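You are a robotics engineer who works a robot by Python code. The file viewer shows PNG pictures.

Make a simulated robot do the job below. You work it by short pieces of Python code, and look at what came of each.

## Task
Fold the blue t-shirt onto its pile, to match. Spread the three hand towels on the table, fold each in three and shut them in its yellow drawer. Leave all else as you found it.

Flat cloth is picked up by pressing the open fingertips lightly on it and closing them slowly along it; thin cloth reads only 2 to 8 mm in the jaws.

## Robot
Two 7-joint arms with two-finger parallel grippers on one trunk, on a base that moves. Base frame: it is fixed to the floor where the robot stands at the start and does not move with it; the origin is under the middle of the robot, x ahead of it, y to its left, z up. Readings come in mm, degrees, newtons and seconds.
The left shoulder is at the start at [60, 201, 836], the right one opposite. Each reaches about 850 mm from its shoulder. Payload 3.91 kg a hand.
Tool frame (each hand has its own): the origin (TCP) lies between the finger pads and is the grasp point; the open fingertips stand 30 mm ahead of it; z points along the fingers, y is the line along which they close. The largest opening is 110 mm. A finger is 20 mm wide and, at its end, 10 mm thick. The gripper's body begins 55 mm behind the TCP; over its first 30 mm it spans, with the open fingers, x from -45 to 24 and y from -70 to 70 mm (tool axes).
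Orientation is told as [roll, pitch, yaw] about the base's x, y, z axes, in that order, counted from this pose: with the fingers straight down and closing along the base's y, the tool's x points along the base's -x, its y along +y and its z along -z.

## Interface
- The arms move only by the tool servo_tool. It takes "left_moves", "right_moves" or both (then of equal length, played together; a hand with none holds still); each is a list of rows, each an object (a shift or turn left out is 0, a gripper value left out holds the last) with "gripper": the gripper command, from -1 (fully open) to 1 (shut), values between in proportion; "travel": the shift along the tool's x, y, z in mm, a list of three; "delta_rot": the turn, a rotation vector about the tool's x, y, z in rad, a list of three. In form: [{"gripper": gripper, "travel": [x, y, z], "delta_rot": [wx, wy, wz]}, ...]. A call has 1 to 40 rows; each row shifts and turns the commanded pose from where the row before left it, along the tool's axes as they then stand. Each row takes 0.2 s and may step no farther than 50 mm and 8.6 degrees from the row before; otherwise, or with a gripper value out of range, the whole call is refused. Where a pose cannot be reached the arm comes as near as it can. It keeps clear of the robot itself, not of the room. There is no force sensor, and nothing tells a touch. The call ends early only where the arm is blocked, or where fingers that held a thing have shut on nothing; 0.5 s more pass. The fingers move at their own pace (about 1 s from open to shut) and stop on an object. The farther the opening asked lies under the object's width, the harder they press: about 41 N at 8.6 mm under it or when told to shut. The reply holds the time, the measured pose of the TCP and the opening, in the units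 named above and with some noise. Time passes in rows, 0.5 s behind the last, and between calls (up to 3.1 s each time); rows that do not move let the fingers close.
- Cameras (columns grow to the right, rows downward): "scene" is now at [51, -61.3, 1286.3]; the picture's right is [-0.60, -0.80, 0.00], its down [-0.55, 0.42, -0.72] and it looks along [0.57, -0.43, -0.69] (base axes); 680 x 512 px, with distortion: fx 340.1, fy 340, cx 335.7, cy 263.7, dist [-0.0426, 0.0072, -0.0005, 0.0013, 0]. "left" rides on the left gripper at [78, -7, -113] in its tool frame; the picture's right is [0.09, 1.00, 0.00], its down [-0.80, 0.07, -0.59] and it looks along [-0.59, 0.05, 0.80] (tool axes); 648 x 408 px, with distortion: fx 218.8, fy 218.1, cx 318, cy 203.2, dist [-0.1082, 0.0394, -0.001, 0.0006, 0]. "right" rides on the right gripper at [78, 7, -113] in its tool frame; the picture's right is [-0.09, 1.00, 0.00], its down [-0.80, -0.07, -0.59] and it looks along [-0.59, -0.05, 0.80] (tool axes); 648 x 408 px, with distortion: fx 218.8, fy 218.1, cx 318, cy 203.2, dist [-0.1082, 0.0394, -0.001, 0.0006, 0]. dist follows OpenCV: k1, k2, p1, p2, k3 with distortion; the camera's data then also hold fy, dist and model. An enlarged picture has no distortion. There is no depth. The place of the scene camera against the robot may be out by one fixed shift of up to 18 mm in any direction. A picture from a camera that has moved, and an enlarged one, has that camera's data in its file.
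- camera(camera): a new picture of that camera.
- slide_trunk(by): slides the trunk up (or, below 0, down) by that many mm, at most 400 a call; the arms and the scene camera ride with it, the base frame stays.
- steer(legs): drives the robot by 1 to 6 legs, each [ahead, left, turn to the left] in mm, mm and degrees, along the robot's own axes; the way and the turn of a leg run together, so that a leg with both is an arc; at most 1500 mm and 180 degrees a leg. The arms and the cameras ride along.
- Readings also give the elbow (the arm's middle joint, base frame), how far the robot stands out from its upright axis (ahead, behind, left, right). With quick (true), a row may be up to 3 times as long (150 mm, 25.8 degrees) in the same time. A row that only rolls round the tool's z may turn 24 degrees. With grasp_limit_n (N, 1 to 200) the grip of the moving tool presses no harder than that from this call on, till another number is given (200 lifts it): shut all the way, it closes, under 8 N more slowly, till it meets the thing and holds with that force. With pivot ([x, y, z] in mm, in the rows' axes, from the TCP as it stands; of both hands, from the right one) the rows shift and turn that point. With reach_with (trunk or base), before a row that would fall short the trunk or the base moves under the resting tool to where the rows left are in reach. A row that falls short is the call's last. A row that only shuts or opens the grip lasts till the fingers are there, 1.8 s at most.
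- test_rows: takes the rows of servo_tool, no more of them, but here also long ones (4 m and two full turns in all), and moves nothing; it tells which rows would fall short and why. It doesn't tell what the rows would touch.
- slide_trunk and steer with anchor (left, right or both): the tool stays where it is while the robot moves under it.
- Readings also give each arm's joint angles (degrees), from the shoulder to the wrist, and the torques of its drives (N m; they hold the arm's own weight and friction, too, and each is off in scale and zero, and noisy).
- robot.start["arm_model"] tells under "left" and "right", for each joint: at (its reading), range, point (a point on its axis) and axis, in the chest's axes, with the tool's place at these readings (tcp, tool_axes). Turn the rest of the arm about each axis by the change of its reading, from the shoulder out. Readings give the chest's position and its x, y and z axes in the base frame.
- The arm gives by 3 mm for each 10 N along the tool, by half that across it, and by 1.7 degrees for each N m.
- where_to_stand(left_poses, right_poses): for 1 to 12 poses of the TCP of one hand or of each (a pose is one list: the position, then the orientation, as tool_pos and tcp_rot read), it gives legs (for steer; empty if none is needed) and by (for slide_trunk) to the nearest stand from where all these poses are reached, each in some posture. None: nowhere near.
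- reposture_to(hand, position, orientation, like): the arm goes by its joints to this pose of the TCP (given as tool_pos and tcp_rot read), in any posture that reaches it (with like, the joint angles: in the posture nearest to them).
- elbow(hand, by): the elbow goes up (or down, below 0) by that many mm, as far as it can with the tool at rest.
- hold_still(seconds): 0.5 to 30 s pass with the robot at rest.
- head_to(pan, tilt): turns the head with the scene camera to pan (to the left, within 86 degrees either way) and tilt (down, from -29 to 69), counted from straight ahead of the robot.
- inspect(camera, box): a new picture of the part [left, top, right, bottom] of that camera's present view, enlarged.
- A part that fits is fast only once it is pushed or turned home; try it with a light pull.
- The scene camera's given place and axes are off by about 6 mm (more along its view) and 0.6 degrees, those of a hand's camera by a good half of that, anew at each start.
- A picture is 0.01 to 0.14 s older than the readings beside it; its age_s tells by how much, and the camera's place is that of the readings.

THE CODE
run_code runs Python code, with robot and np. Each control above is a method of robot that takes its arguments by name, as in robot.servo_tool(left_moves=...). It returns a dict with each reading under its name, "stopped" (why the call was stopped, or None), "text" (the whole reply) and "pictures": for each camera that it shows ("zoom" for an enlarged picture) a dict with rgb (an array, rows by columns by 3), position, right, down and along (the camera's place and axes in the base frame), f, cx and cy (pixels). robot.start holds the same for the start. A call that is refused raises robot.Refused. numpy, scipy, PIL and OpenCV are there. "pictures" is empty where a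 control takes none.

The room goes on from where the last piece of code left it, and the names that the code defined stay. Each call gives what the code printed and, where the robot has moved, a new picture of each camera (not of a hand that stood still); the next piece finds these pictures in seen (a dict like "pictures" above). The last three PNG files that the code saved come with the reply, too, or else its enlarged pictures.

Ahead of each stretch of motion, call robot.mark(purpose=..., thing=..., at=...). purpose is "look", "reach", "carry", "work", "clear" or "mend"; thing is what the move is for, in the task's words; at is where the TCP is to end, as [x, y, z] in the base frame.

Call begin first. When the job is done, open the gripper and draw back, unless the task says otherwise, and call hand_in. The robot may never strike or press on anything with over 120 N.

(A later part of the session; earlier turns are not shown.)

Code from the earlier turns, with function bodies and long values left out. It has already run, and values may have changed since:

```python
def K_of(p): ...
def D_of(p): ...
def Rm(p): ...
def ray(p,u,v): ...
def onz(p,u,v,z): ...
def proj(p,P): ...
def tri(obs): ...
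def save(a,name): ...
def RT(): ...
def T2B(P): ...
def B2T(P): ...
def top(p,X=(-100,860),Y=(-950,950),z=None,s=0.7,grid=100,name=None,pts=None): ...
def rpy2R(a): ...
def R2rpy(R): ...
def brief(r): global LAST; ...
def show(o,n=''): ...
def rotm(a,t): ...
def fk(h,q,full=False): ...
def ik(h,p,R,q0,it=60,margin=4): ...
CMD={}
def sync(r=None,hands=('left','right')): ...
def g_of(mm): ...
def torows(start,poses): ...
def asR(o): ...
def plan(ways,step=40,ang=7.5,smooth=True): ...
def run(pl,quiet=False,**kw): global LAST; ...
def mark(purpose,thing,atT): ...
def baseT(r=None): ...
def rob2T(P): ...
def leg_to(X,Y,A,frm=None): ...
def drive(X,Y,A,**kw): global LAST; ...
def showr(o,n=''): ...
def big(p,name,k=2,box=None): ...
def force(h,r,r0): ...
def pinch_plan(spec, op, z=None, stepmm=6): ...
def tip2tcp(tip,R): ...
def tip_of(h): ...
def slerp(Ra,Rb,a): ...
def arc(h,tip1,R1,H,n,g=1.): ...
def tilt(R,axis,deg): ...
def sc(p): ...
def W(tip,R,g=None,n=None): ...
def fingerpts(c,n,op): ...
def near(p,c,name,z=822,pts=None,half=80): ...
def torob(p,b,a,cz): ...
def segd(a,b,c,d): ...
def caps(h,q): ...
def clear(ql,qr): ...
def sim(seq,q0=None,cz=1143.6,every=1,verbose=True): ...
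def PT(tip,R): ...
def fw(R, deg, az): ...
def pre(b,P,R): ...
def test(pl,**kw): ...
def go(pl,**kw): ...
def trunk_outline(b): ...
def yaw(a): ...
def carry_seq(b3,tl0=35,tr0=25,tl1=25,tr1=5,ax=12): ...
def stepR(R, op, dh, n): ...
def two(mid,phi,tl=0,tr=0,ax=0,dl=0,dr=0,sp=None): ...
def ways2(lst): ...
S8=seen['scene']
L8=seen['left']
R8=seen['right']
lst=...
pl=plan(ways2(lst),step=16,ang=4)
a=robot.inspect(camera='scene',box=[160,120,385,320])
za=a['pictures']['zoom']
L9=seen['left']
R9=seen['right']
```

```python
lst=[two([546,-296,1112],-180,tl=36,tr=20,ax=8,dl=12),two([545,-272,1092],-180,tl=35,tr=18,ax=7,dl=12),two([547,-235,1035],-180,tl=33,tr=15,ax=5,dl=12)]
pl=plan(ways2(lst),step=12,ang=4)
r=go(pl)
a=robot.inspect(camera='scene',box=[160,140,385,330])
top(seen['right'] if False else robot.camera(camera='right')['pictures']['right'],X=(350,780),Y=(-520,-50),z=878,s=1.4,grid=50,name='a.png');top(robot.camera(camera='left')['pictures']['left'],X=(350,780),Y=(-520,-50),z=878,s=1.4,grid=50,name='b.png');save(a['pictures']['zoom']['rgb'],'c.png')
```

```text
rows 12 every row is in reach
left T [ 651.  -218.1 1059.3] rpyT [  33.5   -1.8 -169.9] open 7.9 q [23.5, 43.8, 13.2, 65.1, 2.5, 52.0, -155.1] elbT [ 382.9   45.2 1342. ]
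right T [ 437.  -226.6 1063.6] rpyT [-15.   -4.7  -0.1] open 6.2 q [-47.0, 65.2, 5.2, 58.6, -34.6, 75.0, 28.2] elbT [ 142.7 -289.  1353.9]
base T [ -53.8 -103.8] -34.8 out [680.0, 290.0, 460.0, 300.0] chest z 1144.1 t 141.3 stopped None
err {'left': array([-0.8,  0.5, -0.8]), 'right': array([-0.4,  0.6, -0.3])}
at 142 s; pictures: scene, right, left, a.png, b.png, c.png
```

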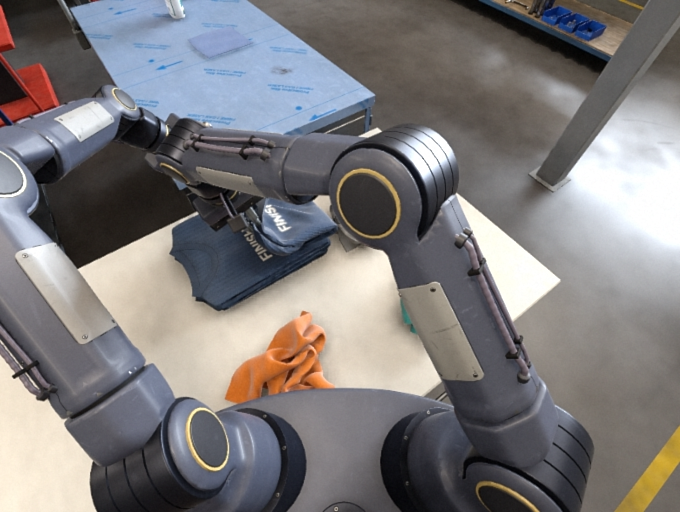

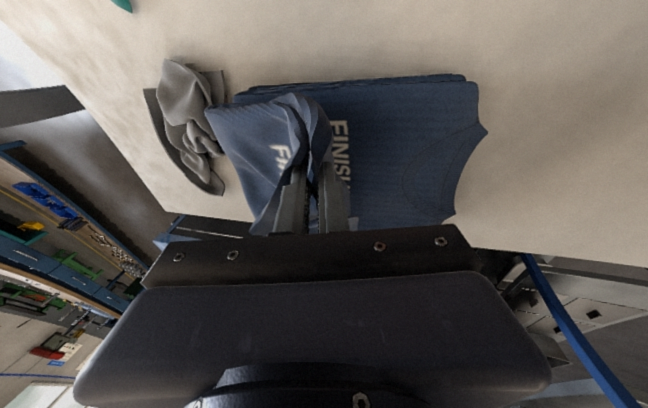

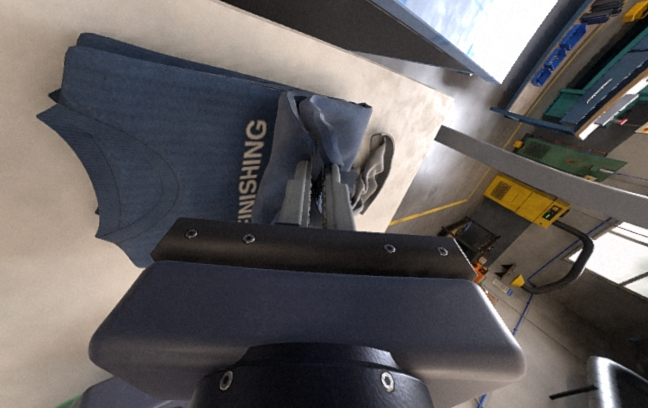

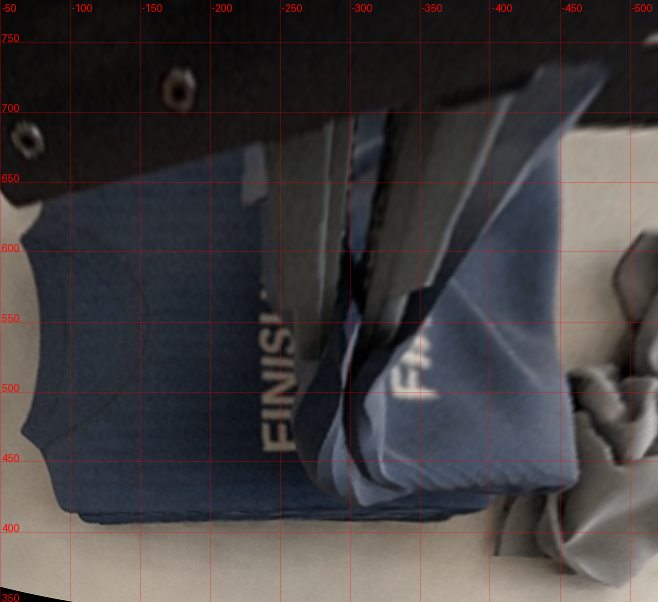

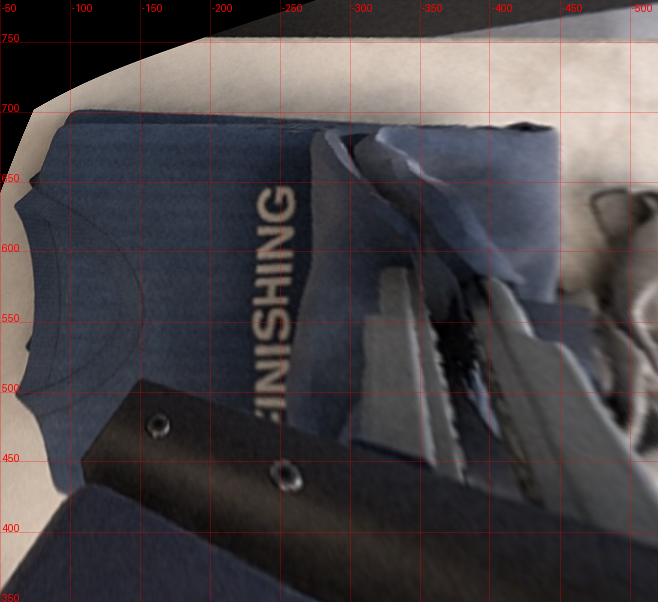

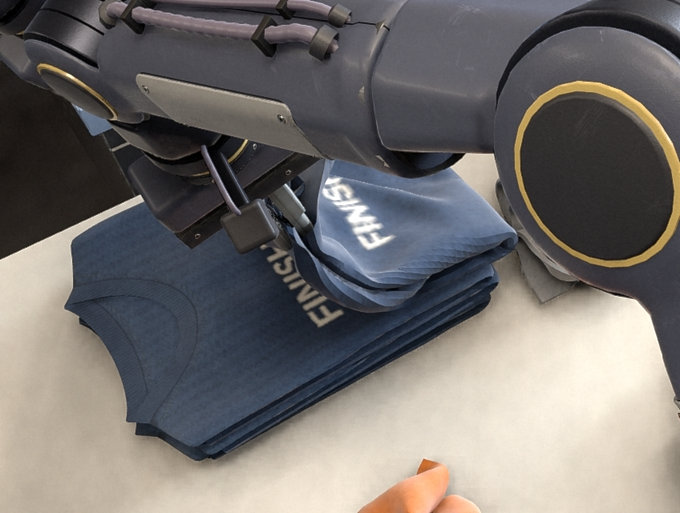

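```python
za=a['pictures']['zoom'];R9=seen['right'];L9=seen['left']
zr=robot.inspect(camera='right',box=[190,70,370,240])['pictures']['zoom']
print(zr['rgb'].shape,proj(zr,T2B([[430,-455,880]])))
```

```text
(411, 648, 3) [[148.4  94.6]]
at 142 s; pictures: 171_zoom.png
```

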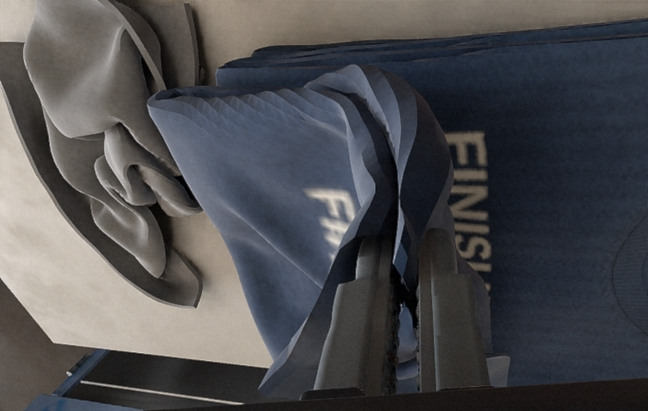

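```python
show([(sc(za),392,238),(zr,305,190)],'F foot');show([(sc(za),373,249),(zr,349,192)],'F top')
show([(sc(za),517,240),(zr,149,100)],'fold corner');show([(sc(za),386,310),(zr,358,67)],'belly')
show([(sc(za),340,314),(zr,445,133)],'pile F foot');show([(sc(za),322,327),(zr,484,133)],'pile F top')
show([(sc(za),497,268),(zr,217,70)],'pile fold corner')
```

```text
F foot [ 466.7 -328.   932.7] [2.0, 2.0] base [ 909.  -678.1  932.7]
F top [ 479.5 -312.9  912. ] [0.6, 0.6] base [ 925.8 -667.6  912. ]
fold corner [ 424.9 -435.7  897.9] [3.9, 3.9] base [ 836.6 -768.1  897.9]
belly [ 408.7 -287.2  923.1] [2.2, 2.2] base [ 866.  -621.6  923.1]
pile F foot [ 461.1 -261.3  871.4] [0.9, 0.9] base [ 923.9 -612.9  871.4]
pile F top [ 467.5 -241.7  856.6] [0.6, 0.6] base [ 935.9 -596.1  856.6]
pile fold corner [ 422.6 -410.3  865.7] [2.0, 2.0] base [ 842.1 -743.2  865.7]
at 142 s; pictures: none, as the robot has not moved
```

```python
lst=[two([549,-192,1040],-180,tl=32,tr=13,ax=4,dl=12),two([551,-165,1000],-180,tl=30,tr=11,ax=3,dl=12)]
pl=plan(ways2(lst),step=10,ang=4)
r=go(pl)
a=robot.inspect(camera='scene',box=[160,140,385,330])
top(robot.camera(camera='right')['pictures']['right'],X=(350,780),Y=(-520,-20),z=885,s=1.4,grid=50,name='a.png');top(robot.camera(camera='left')['pictures']['left'],X=(350,780),Y=(-520,-20),z=885,s=1.4,grid=50,name='b.png');save(a['pictures']['zoom']['rgb'],'c.png')
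```

```text
rows 10 every row is in reach
left T [ 655.9 -149.6 1024.8] rpyT [  30.2   -3.  -169.7] open 7.9 q [30.6, 43.7, 13.0, 66.8, 2.0, 53.9, -160.8] elbT [ 385.5   73.4 1333. ]
right T [ 441.7 -158.9 1029.2] rpyT [-11.  -3.   0.] open 6.2 q [-49.7, 73.2, 8.9, 51.4, -32.7, 76.2, 31.2] elbT [ 162.8 -259.6 1320. ]
base T [ -53.8 -103.8] -34.8 out [640.0, 290.0, 510.0, 300.0] chest z 1143.7 t 144.3 stopped None
err {'left': array([-0.7,  0.4, -1.1]), 'right': array([-0.8,  0.3, -0.2])}
at 145 s; pictures: scene, right, left, a.png, b.png, c.png
```

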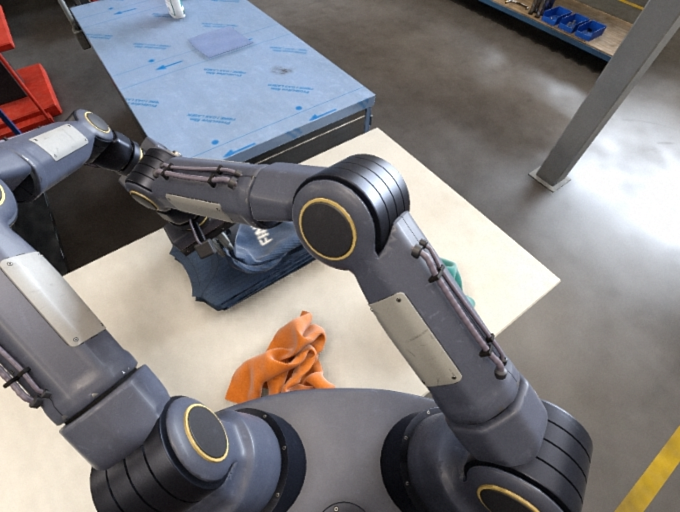

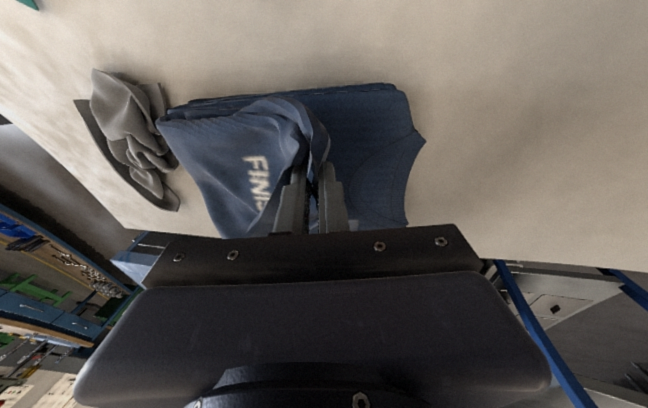

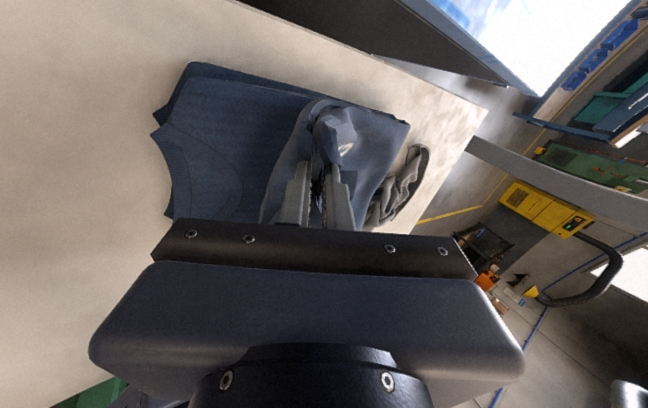

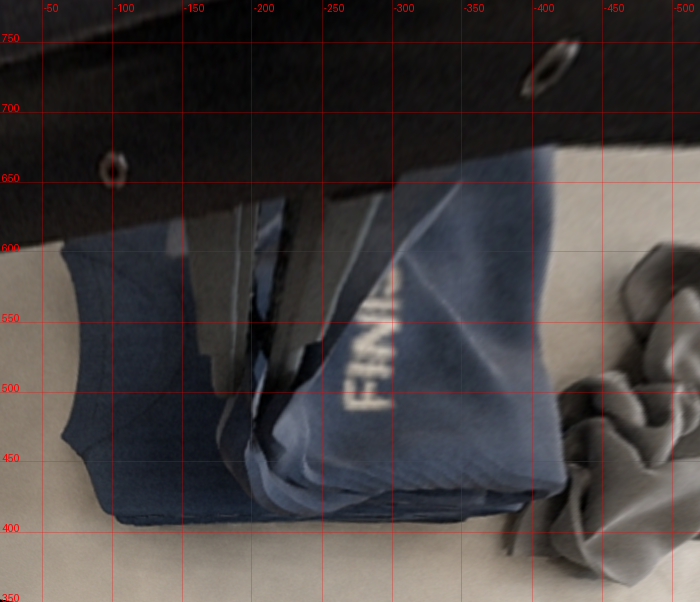

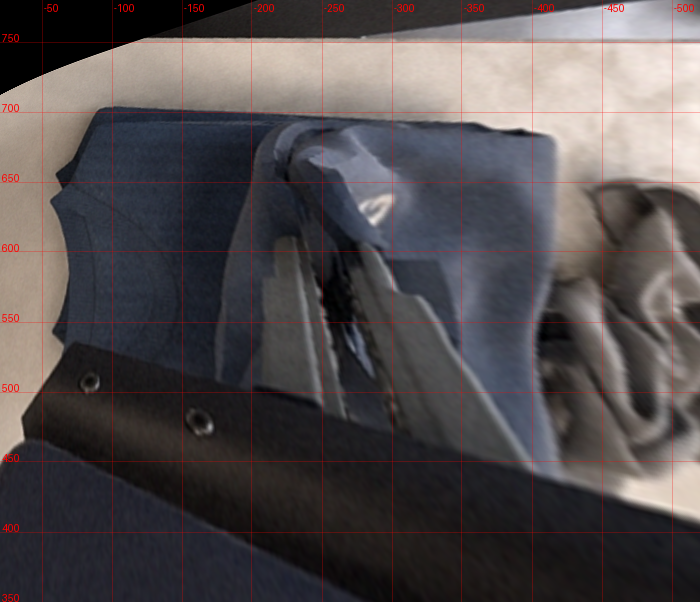

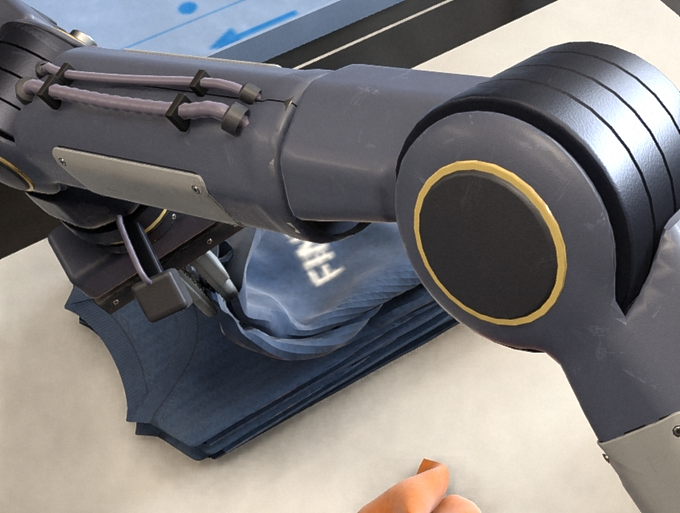

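```python
print({h:tip_of(h) for h in CMD})
lst=[two([552,-143,962],-180,tl=30,tr=10,ax=2,dl=12),two([553,-124,924],-180,tl=30,tr=9,ax=0,dl=12),two([553,-117,903],-180,tl=30,tr=8,ax=0,dl=12)]
pl=plan(ways2(lst),step=12,ang=4)
mark('carry','blue t-shirt',pl['left'][-1][0])
r=go(pl)
a=robot.inspect(camera='scene',box=[150,170,350,330])
b=robot.inspect(camera='right',box=[150,60,450,240]);c=robot.inspect(camera='left',box=[200,60,480,240])
```

```text
{'left': array([ 658., -165., 1000.]), 'right': array([ 444., -165., 1000.])}
rows 10 every row is in reach
left T [ 659.2 -101.6  929.5] rpyT [  29.6   -5.8 -169.5] open 7.9 q [41.6, 53.4, 19.4, 64.9, -3.2, 51.2, -165.8] elbT [ 411.6  106.8 1272. ]
right T [ 445.1 -112.4  933.2] rpyT [-8.  0. -0.] open 6.2 q [-50.7, 86.8, 9.7, 43.1, -30.7, 72.6, 32.3] elbT [ 189.8 -229.  1252. ]
base T [ -53.8 -103.8] -34.8 out [620.0, 290.0, 560.0, 300.0] chest z 1144.2 t 147.5 stopped None
err {'left': array([-0.8,  0.4,  0.5]), 'right': array([-0.9,  0.4,  0.5])}
at 148 s; pictures: scene, right, left, 180_zoom.png, 181_zoom.png, 182_zoom.png
```

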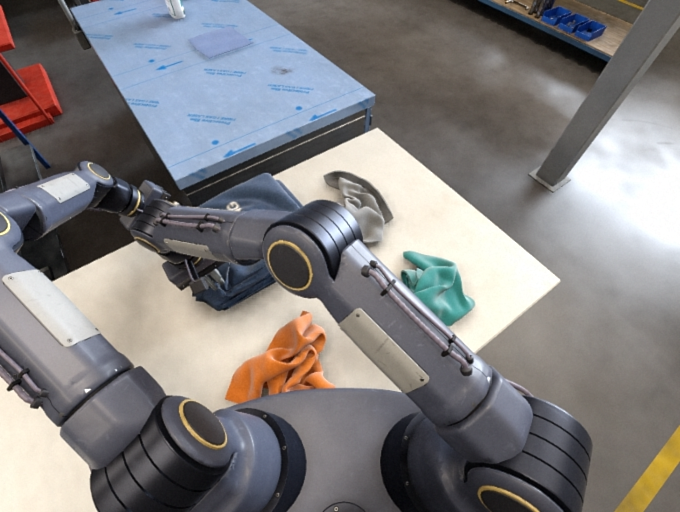

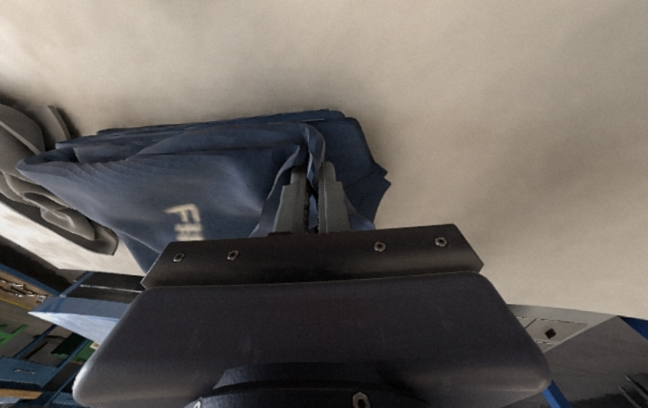

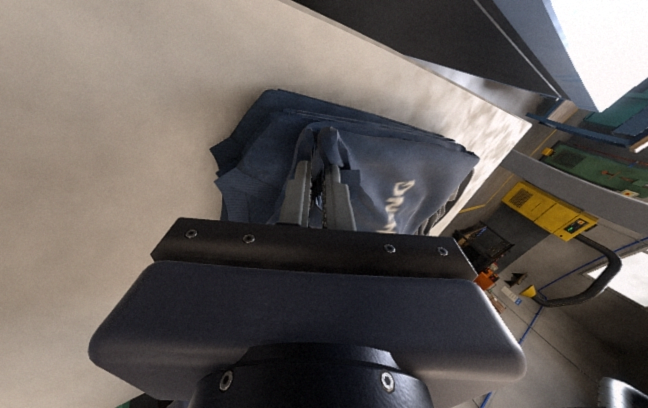

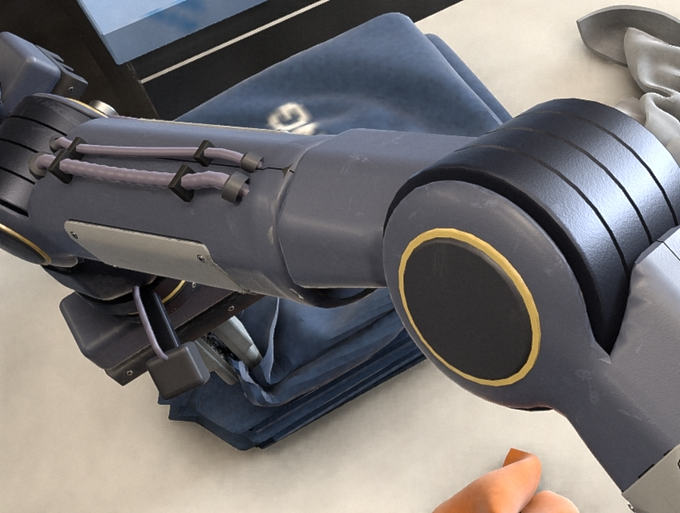

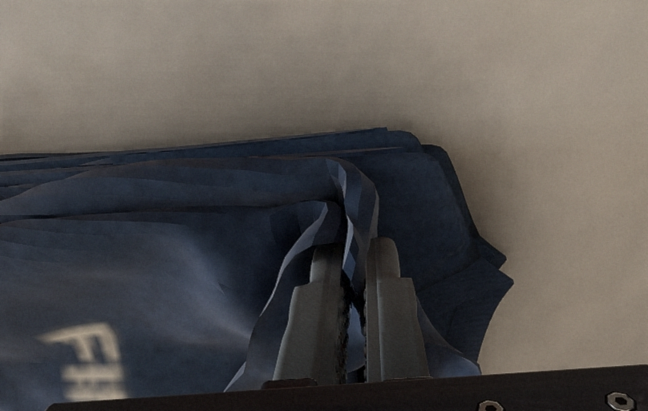

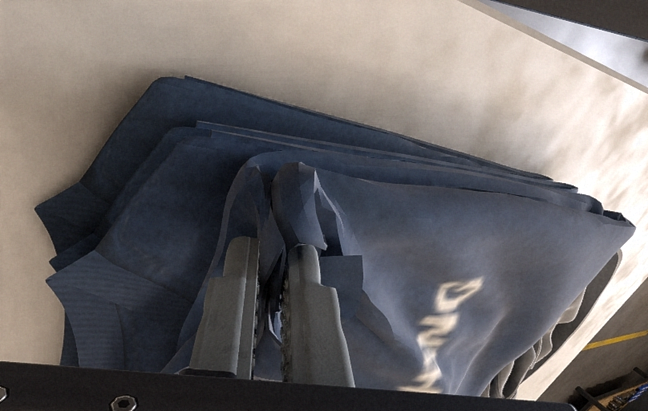

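```python
Rl=CMD['left'][1];Rr=CMD['right'][1];Rl2=fw(yaw(-165),15,-90);Rr2=fw(yaw(0),3,-90)
tl=tip_of('left');tr=tip_of('right')
pl=plan({'left':[W(tl+[0,10,2],Rl2,g_of(32),5),W(tl+[0,72,-6],Rl2,None,8),W(tl+[-10,90,60],Rl2,g_of(50),4)],
         'right':[W(tr+[0,11,-3],Rr2,g_of(32),5),W(tr+[0,72,-10],fw(yaw(0),3,0),None,8),W(tr+[-25,75,60],fw(yaw(0),3,0),g_of(50),4)]},step=22)
mark('clear','blue t-shirt',pl['left'][-1][0])
r=go(pl)
a=robot.inspect(camera='scene',box=[150,170,350,330])
b=robot.inspect(camera='right',box=[100,60,400,260]);c=robot.inspect(camera='left',box=[260,60,560,260])
```

```text
rows 17 every row is in reach
left T [649.2 -19.5 991.3] rpyT [  14.6   -4.1 -165.7] open 50.4 q [38.4, 41.8, 10.8, 67.6, -10.6, 60.3, -158.3] elbT [ 378.7  104.8 1333. ]
right T [419.  -41.1 992.8] rpyT [-0.2 -2.8 -0.1] open 49.7 q [-55.3, 79.4, 13.4, 49.0, -26.4, 69.6, 37.4] elbT [ 167.5 -218.2 1296. ]
base T [ -53.8 -103.7] -34.8 out [580.0, 290.0, 590.0, 300.0] chest z 1144.1 t 151.9 stopped None
err {'left': array([-0.8, -0.2, -0.7]), 'right': array([-0.4,  0.9, -0.2])}
at 152 s; pictures: scene, right, left, 186_zoom.png, 187_zoom.png, 188_zoom.png
```

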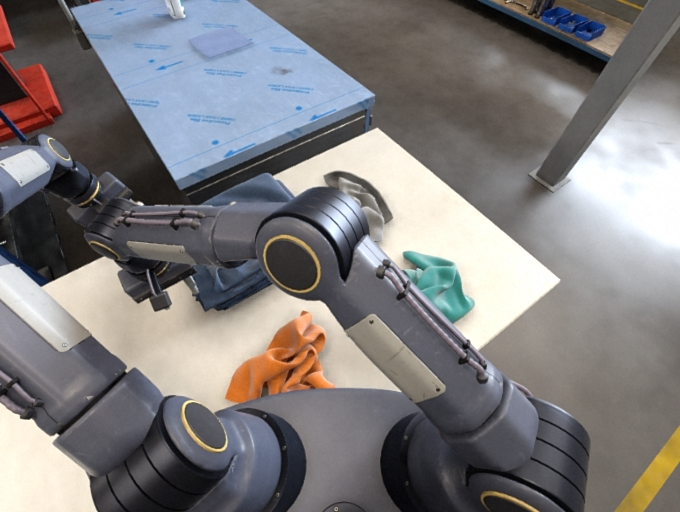

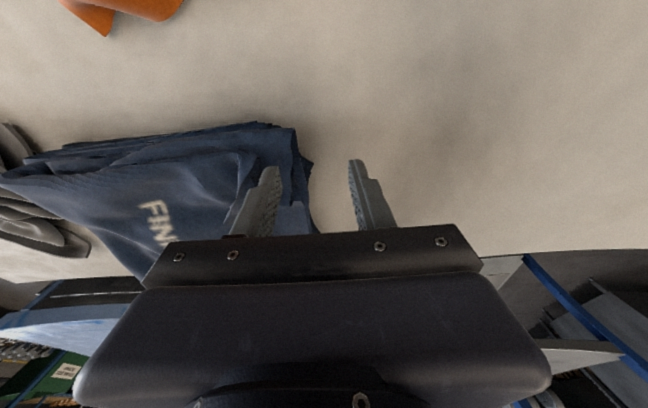

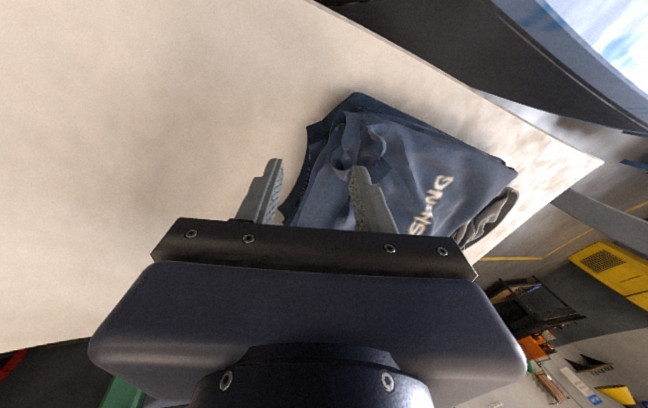

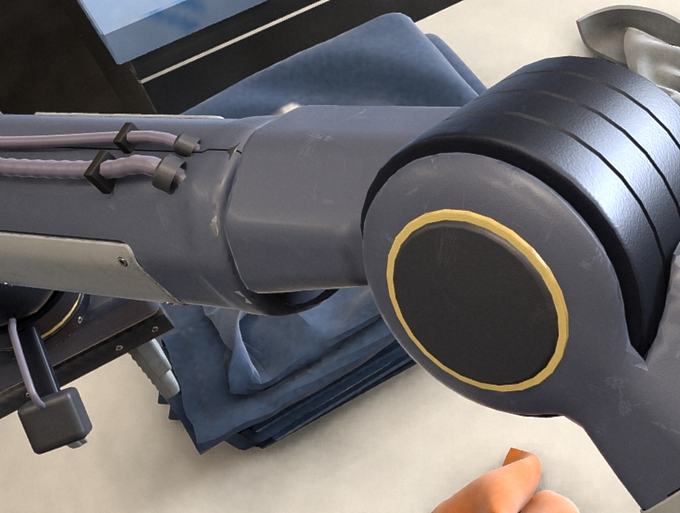

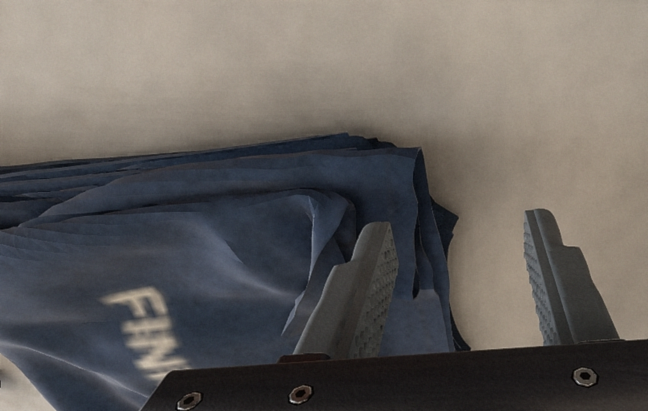

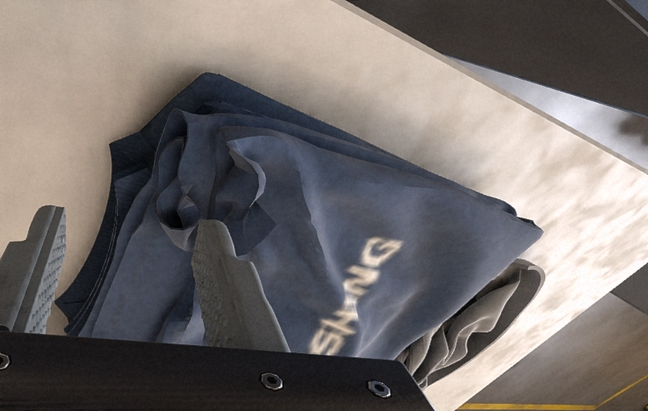

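```python
RH=fw(yaw(0),22,0)
pl=plan({'left':[W([600,-40,975],yaw(-125),g_of(75)),W([554,-60,965],yaw(-90),g_of(95))],
         'right':[W([470,-200,970],fw(yaw(0),12,0),g_of(40)),W([540,-340,945],RH,g_of(30))]},step=30)
mark('mend','blue t-shirt',pl['left'][-1][0])
r=go(pl)
a=robot.inspect(camera='scene',box=[150,160,350,330])
c=robot.inspect(camera='left',box=[130,60,510,260])
```

```text
rows 12 every row is in reach
left T [553.2 -59.9 995.5] rpyT [ -0.1   0.  -89.7] open 95.5 q [9.8, 32.4, -14.5, 91.6, -14.2, 50.1, -68.0] elbT [ 328.    29.9 1402. ]
right T [ 528.  -340.3  972.2] rpyT [  0.  -21.9   0.2] open 29.5 q [-25.5, 71.6, 10.3, 56.9, -35.6, 44.1, 13.7] elbT [ 168.1 -392.2 1292. ]
base T [ -53.8 -103.8] -34.8 out [650.0, 290.0, 470.0, 290.0] chest z 1144.4 t 154.8 stopped None
err {'left': array([-0.8,  0.1,  0.5]), 'right': array([-0.8, -0.3, -0.6])}
at 155 s; pictures: scene, right, left, 192_zoom.png, 193_zoom.png
```

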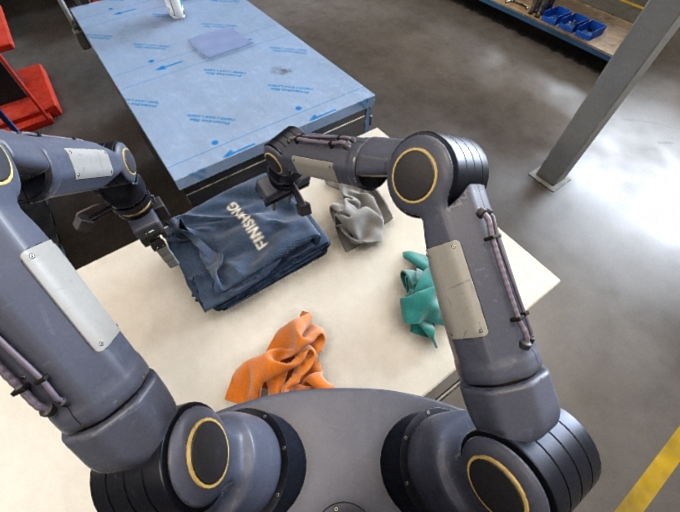

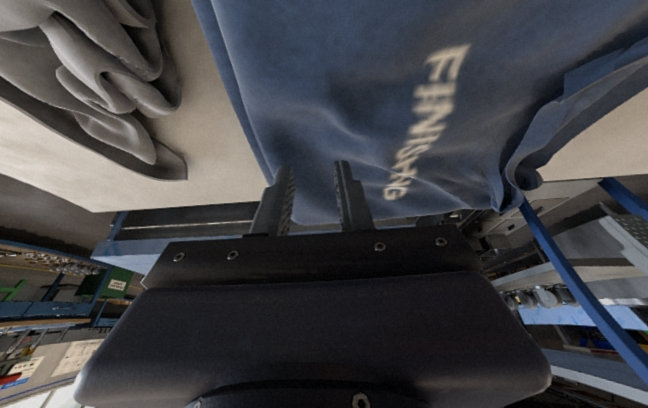

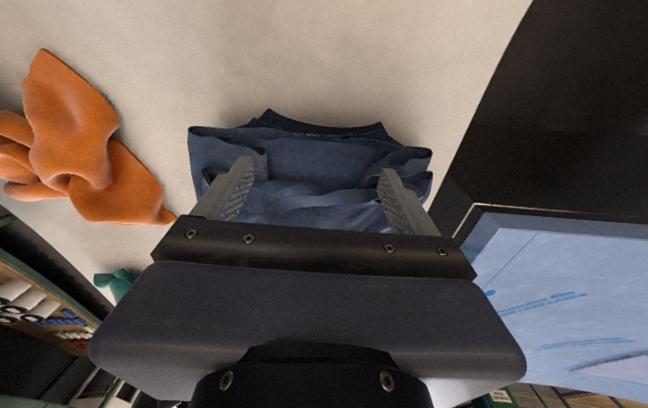

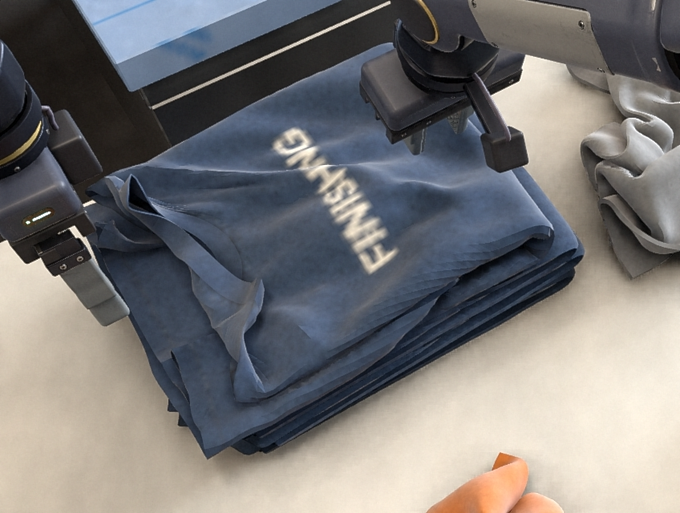

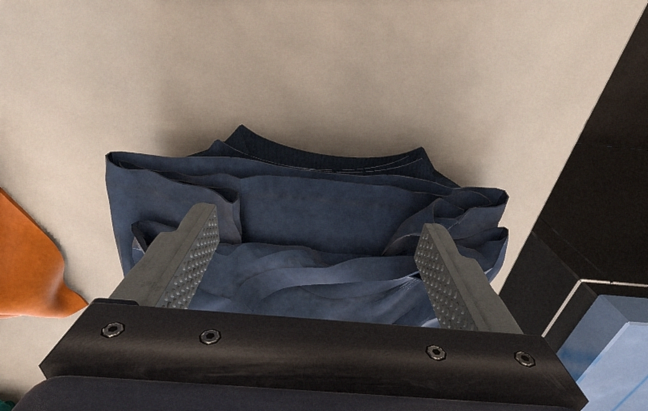

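```python
za=a['pictures']['zoom'];top(sc(za),X=(380,740),Y=(-450,0),z=895,s=1.8,grid=50,name='a.png')
pl=plan({'left':[W([552,-180,945],yaw(-90)),W([552,-200,893],yaw(-90),None,4)],
         'right':[W([545,-355,915],RH),W([545,-358,884],RH,None,4)]},step=25)
r=go(pl)
```

```text
rows 9 every row is in reach
left T [ 550.3 -200.2  923.2] rpyT [ -0.1   0.  -89.9] open 95.5 q [-0.8, 51.3, -13.7, 80.9, -12.7, 46.6, -54.0] elbT [ 364.8  -66.4 1344. ]
right T [ 533.1 -357.3  915. ] rpyT [  0.  -22.2   0.1] open 29.8 q [-22.8, 77.7, 9.0, 54.2, -36.2, 39.4, 12.1] elbT [ 182.6 -398.1 1256. ]
base T [ -53.8 -103.7] -34.8 out [660.0, 290.0, 350.0, 290.0] chest z 1144.1 t 157.0 stopped None
err {'left': array([-1.7, -0.2,  0.2]), 'right': array([-0.7,  0.7,  3.2])}
at 157 s; pictures: scene, right, left, a.png
```

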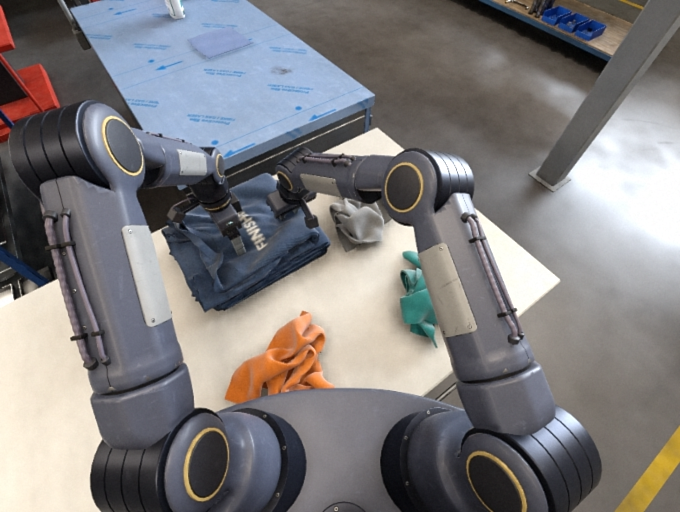

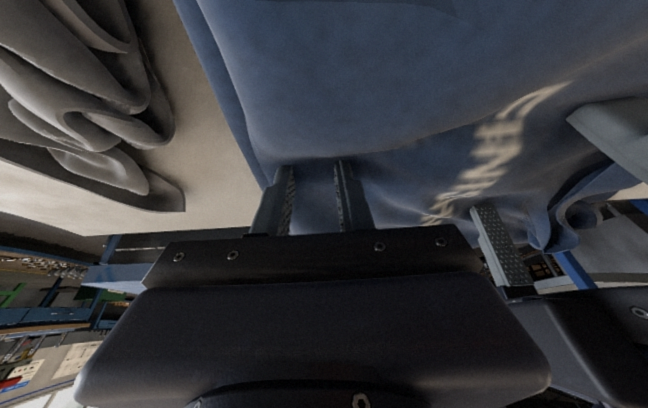

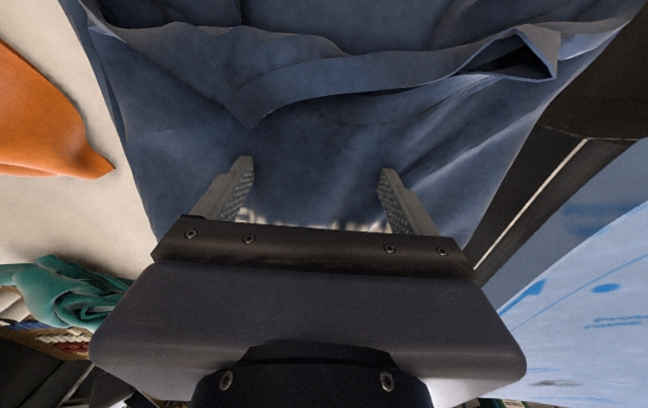

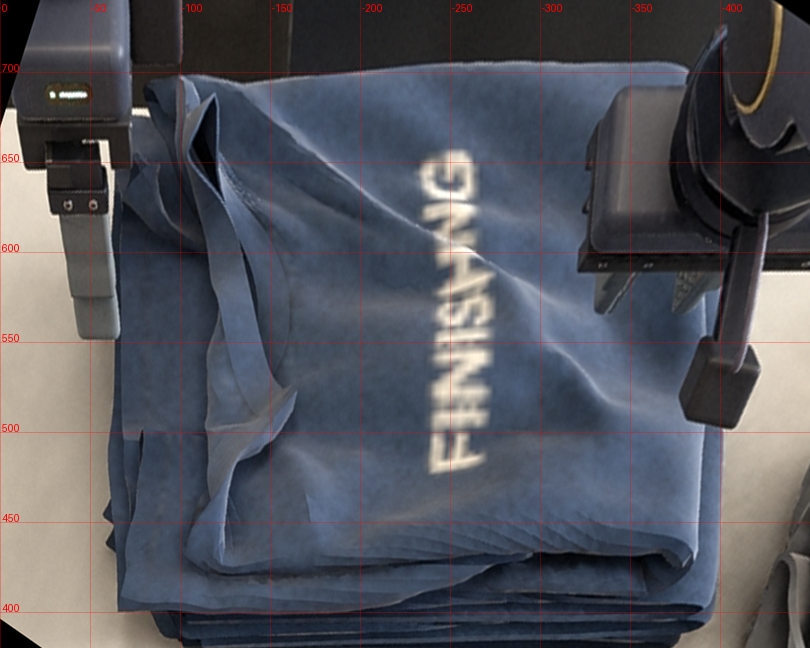

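```python
pl=plan({'left':[W([552,-195,888],yaw(-90),None,2),W([552,-120,885],yaw(-90),None,8),W([552,-45,880],yaw(-90),None,8),W([552,-45,950],yaw(-90),None,4)]},smooth=False)
mark('mend','blue t-shirt',[552,-45,910])
r=go({'left':pl['left'][:18]})
r=run({'left':pl['left'][18:]})
a=robot.inspect(camera='scene',box=[150,160,350,330])
c=robot.inspect(camera='left',box=[130,60,510,260])
```

```text
rows 18 every row is in reach
left T [550.2 -43.7 911.1] rpyT [ -0.1  -0.2 -90. ] open 94.6 q [16.2, 41.1, -13.3, 93.4, -14.8, 38.3, -69.8] elbT [ 367.1   25.6 1362. ]
right T [ 533.1 -357.   915. ] rpyT [  0.  -22.2   0.1] open 29.5 q [-22.8, 77.8, 9.1, 54.1, -36.2, 39.5, 12.0] elbT [ 182.6 -398.1 1255. ]
base T [ -53.8 -103.7] -34.8 out [660.0, 290.0, 480.0, 290.0] chest z 1143.9 t 161.7 stopped None
err {'left': array([-1.8,  1.3,  1.1])}
left T [550.2 -44.7 980.4] rpyT [  0.1  -0.1 -90.1] open 94.6 q [13.1, 32.6, -13.1, 93.4, -15.2, 47.3, -69.4] elbT [ 331.9   37.5 1398. ]
right T [ 533.2 -357.1  915. ] rpyT [  0.  -22.2   0.1] open 29.5 q [-22.8, 77.8, 9.1, 54.1, -36.2, 39.5, 12.0] elbT [ 182.9 -399.  1255. ]
base T [ -53.8 -103.8] -34.8 out [660.0, 290.0, 480.0, 290.0] chest z 1143.9 t 163.1 stopped None
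err {'left': array([-1.8,  0.3,  0.4])}
at 163 s; pictures: scene, left, 201_zoom.png, 202_zoom.png
```

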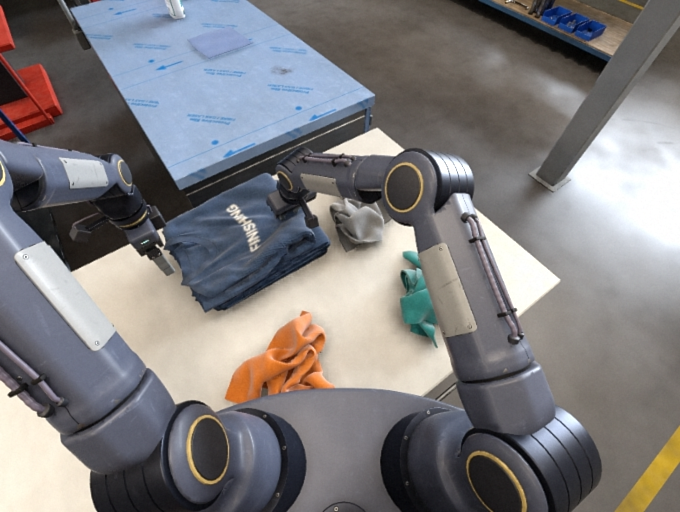

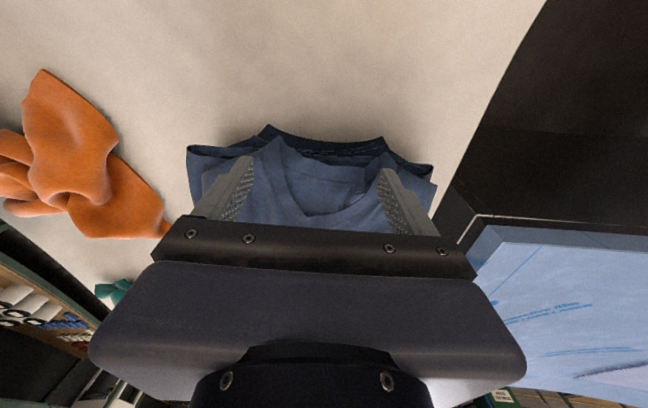

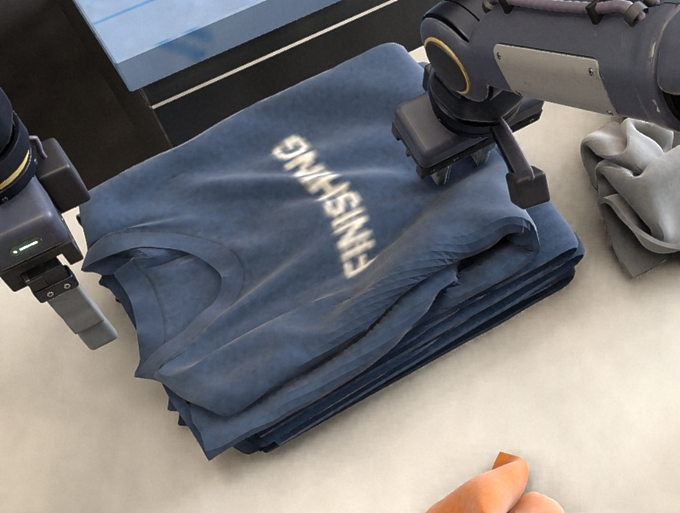

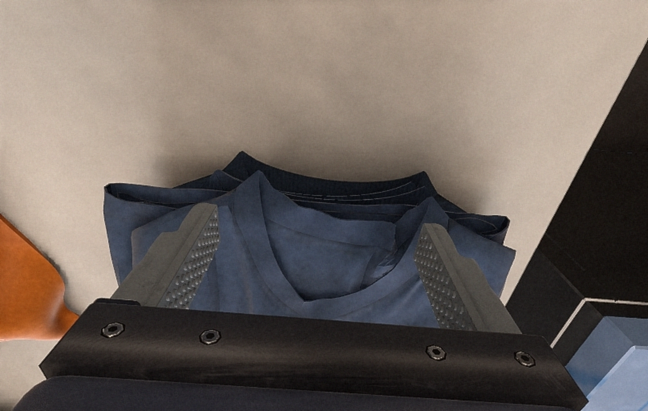

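```python
pl=plan({'right':[W([535,-362,935],RH),W([440,-500,1010],fw(yaw(0),10,0),g_of(60))]},step=30)
mark('clear','blue t-shirt',pl['right'][-1][0])
r=go(pl)
a=robot.inspect(camera='scene',box=[150,160,350,330]);za=a['pictures']['zoom']
top(sc(za),X=(380,740),Y=(-450,0),z=892,s=1.8,grid=50,name='a.png');save(za['rgb'],'b.png')
zr=robot.inspect(camera='right',box=[330,60,648,280])['pictures']['zoom'];save(zr['rgb'],'c.png')
```

```text
rows 9 every row is in reach
left T [550.8 -44.7 979.9] rpyT [  0.1  -0.1 -90.1] open 94.6 q [13.2, 32.6, -13.1, 93.4, -15.2, 47.2, -69.4] elbT [ 332.8   37.8 1398. ]
right T [ 434.5 -499.3 1039.9] rpyT [  0.1 -10.2   0.2] open 59.5 q [-9.9, 57.1, 14.1, 60.5, -31.3, 62.8, -4.9] elbT [  97.3 -476.5 1334. ]
base T [ -53.8 -103.7] -34.8 out [670.0, 290.0, 480.0, 290.0] chest z 1144.4 t 165.4 stopped None
err {'right': array([-0.3,  0.7,  0.4])}
at 165 s; pictures: scene, right, a.png, b.png, c.png
```

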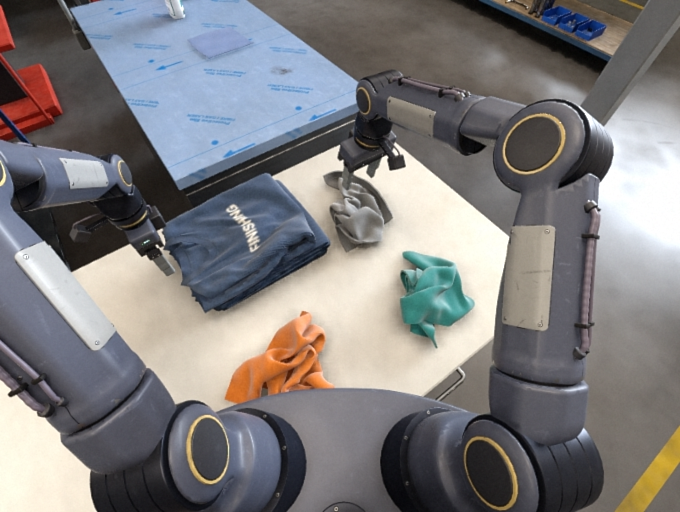

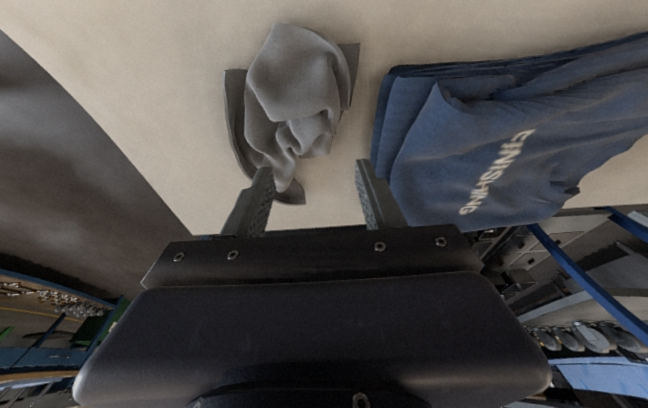

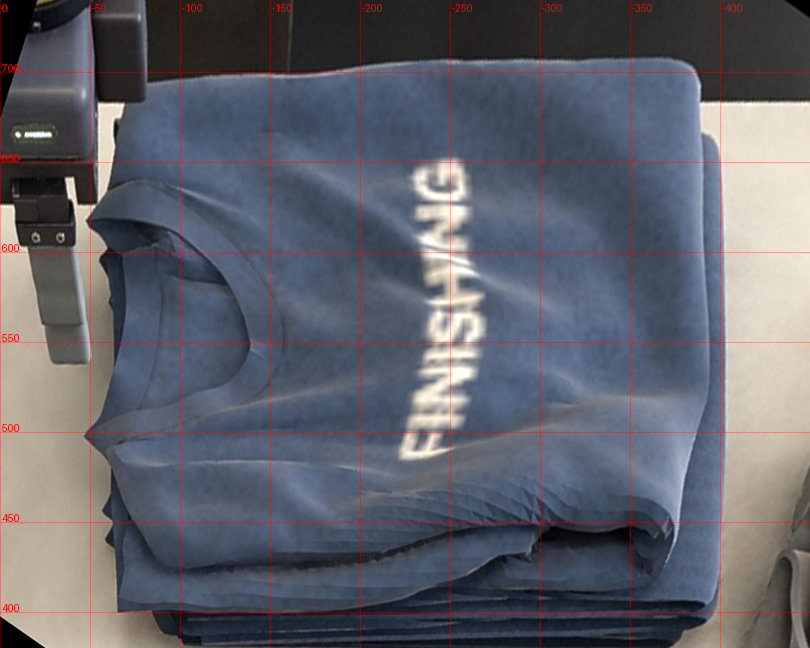

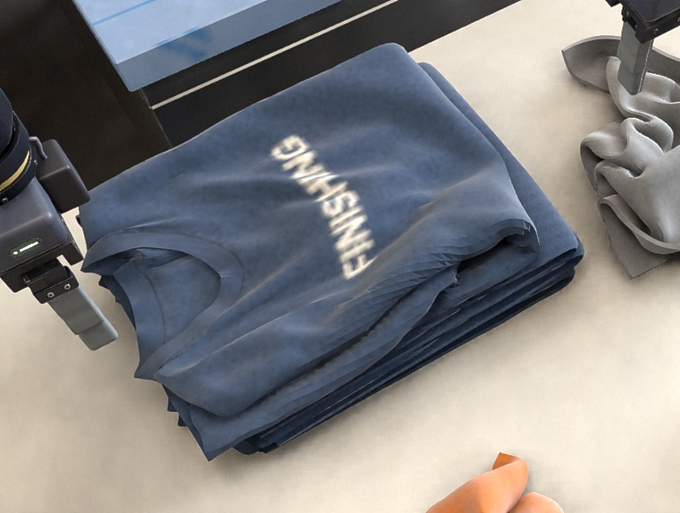

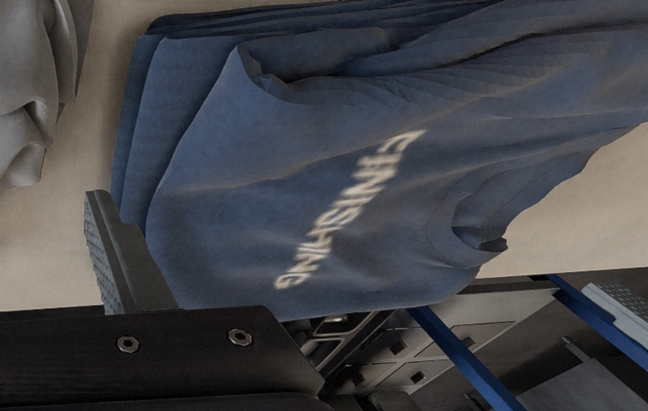

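```python
Z=sc(za)
show([(Z,531,228),(zr,262,76)],'near fold corner top');show([(Z,536,262),(zr,238,46)],'near fold corner low')
show([(Z,345,278),(zr,425,131)],'F top');show([(Z,371,263),(zr,391,141)],'F foot');show([(Z,281,150),(zr,288,283)],'G')
show([(Z,456,268),(zr,372,75)],'near edge mid');show([(Z,584,252),(zr,162,38)],'pile corner')
zl=c['pictures']['zoom']
show([(Z,135,376),(zl,260,171)],'near neck');show([(Z,82,268),(zl,431,197)],'far neck');show([(Z,209,460),(zl,105,185)],'near hem corner');show([(Z,226,416),(zl,134,232)],'near shoulder');show([(Z,76,217),(zl,514,251)],'far shoulder')
```

```text
near fold corner top [ 426.7 -363.3  918.1] [1.2, 1.2] base [ 860.2 -699.6  918.1]
near fold corner low [ 422.5 -361.6  878. ] [2.5, 2.5] base [ 856.7 -696.8  878. ]
F top [ 485.5 -221.2  893.7] [0.2, 0.2] base [ 959.2 -582.   893.7]
F foot [ 486.7 -245.   897. ] [2.2, 2.2] base [ 953.2 -605.   897. ]
G [ 649.8 -239.9  885.8] [2.2, 2.2] base [1110.1 -649.5  885.8]
near edge mid [ 434.2 -295.7  910. ] [2.2, 2.2] base [ 887.8 -637.5  910. ]
pile corner [ 417.1 -405.4  864.2] [3.6, 3.6] base [ 838.3 -736.9  864.2]
near neck [511.2 -45.8 873.6] [0.0, 0.0] base [1036.8 -422.6  873.6]
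far neck [621.1 -48.9 888. ] [0.9, 0.9] base [1140.6 -458.8  888. ]
near hem corner [410.2 -64.  874.8] [0.8, 0.8] base [ 935.  -409.4  874.8]
near shoulder [428.3 -90.2 888. ] [0.8, 0.8] base [ 944.3 -439.8  888. ]
far shoulder [667.8 -67.2 906.3] [7.4, 7.4] base [1179.6 -490.3  906.3]
at 165 s; pictures: none, as the robot has not moved
```

```python
R_=yaw(0)
pl=plan({'right':[W([452,-350,955],R_,g_of(40)),W([452,-322,882],R_,None,6),W([452,-322,881],R_,None,1),W([441,-352,879],R_,None,6),W([441,-352,879],R_,None,1),W([440,-356,925],R_,None,3),W([410,-480,1000],R_,g_of(60))]},step=30)
mark('mend','blue t-shirt',[441,-352,909])
r=go(pl)
a=robot.inspect(camera='scene',box=[150,160,350,330]);za=a['pictures']['zoom']
top(sc(za),X=(380,740),Y=(-450,0),z=892,s=1.8,grid=50,name='a.png');save(za['rgb'],'b.png')
zr=robot.inspect(camera='right',box=[330,60,648,280])['pictures']['zoom'];save(zr['rgb'],'c.png')
```

```text
rows 28 every row is in reach
left T [550.7 -44.6 979.9] rpyT [  0.1  -0.2 -90.1] open 94.6 q [13.2, 32.6, -13.1, 93.3, -15.2, 47.3, -69.4] elbT [ 332.5   38.7 1397. ]
right T [ 409.9 -479.8 1030.5] rpyT [0.1 0.1 0.2] open 60.5 q [-13.2, 58.8, 11.5, 59.1, -30.1, 72.5, -3.5] elbT [ 109.5 -462.2 1331. ]
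base T [ -53.7 -103.6] -34.8 out [650.0, 290.0, 480.0, 290.0] chest z 1143.6 t 171.6 stopped None
err {'right': array([-0.1,  0.2,  0.5])}
at 172 s; pictures: scene, right, a.png, b.png, c.png
```

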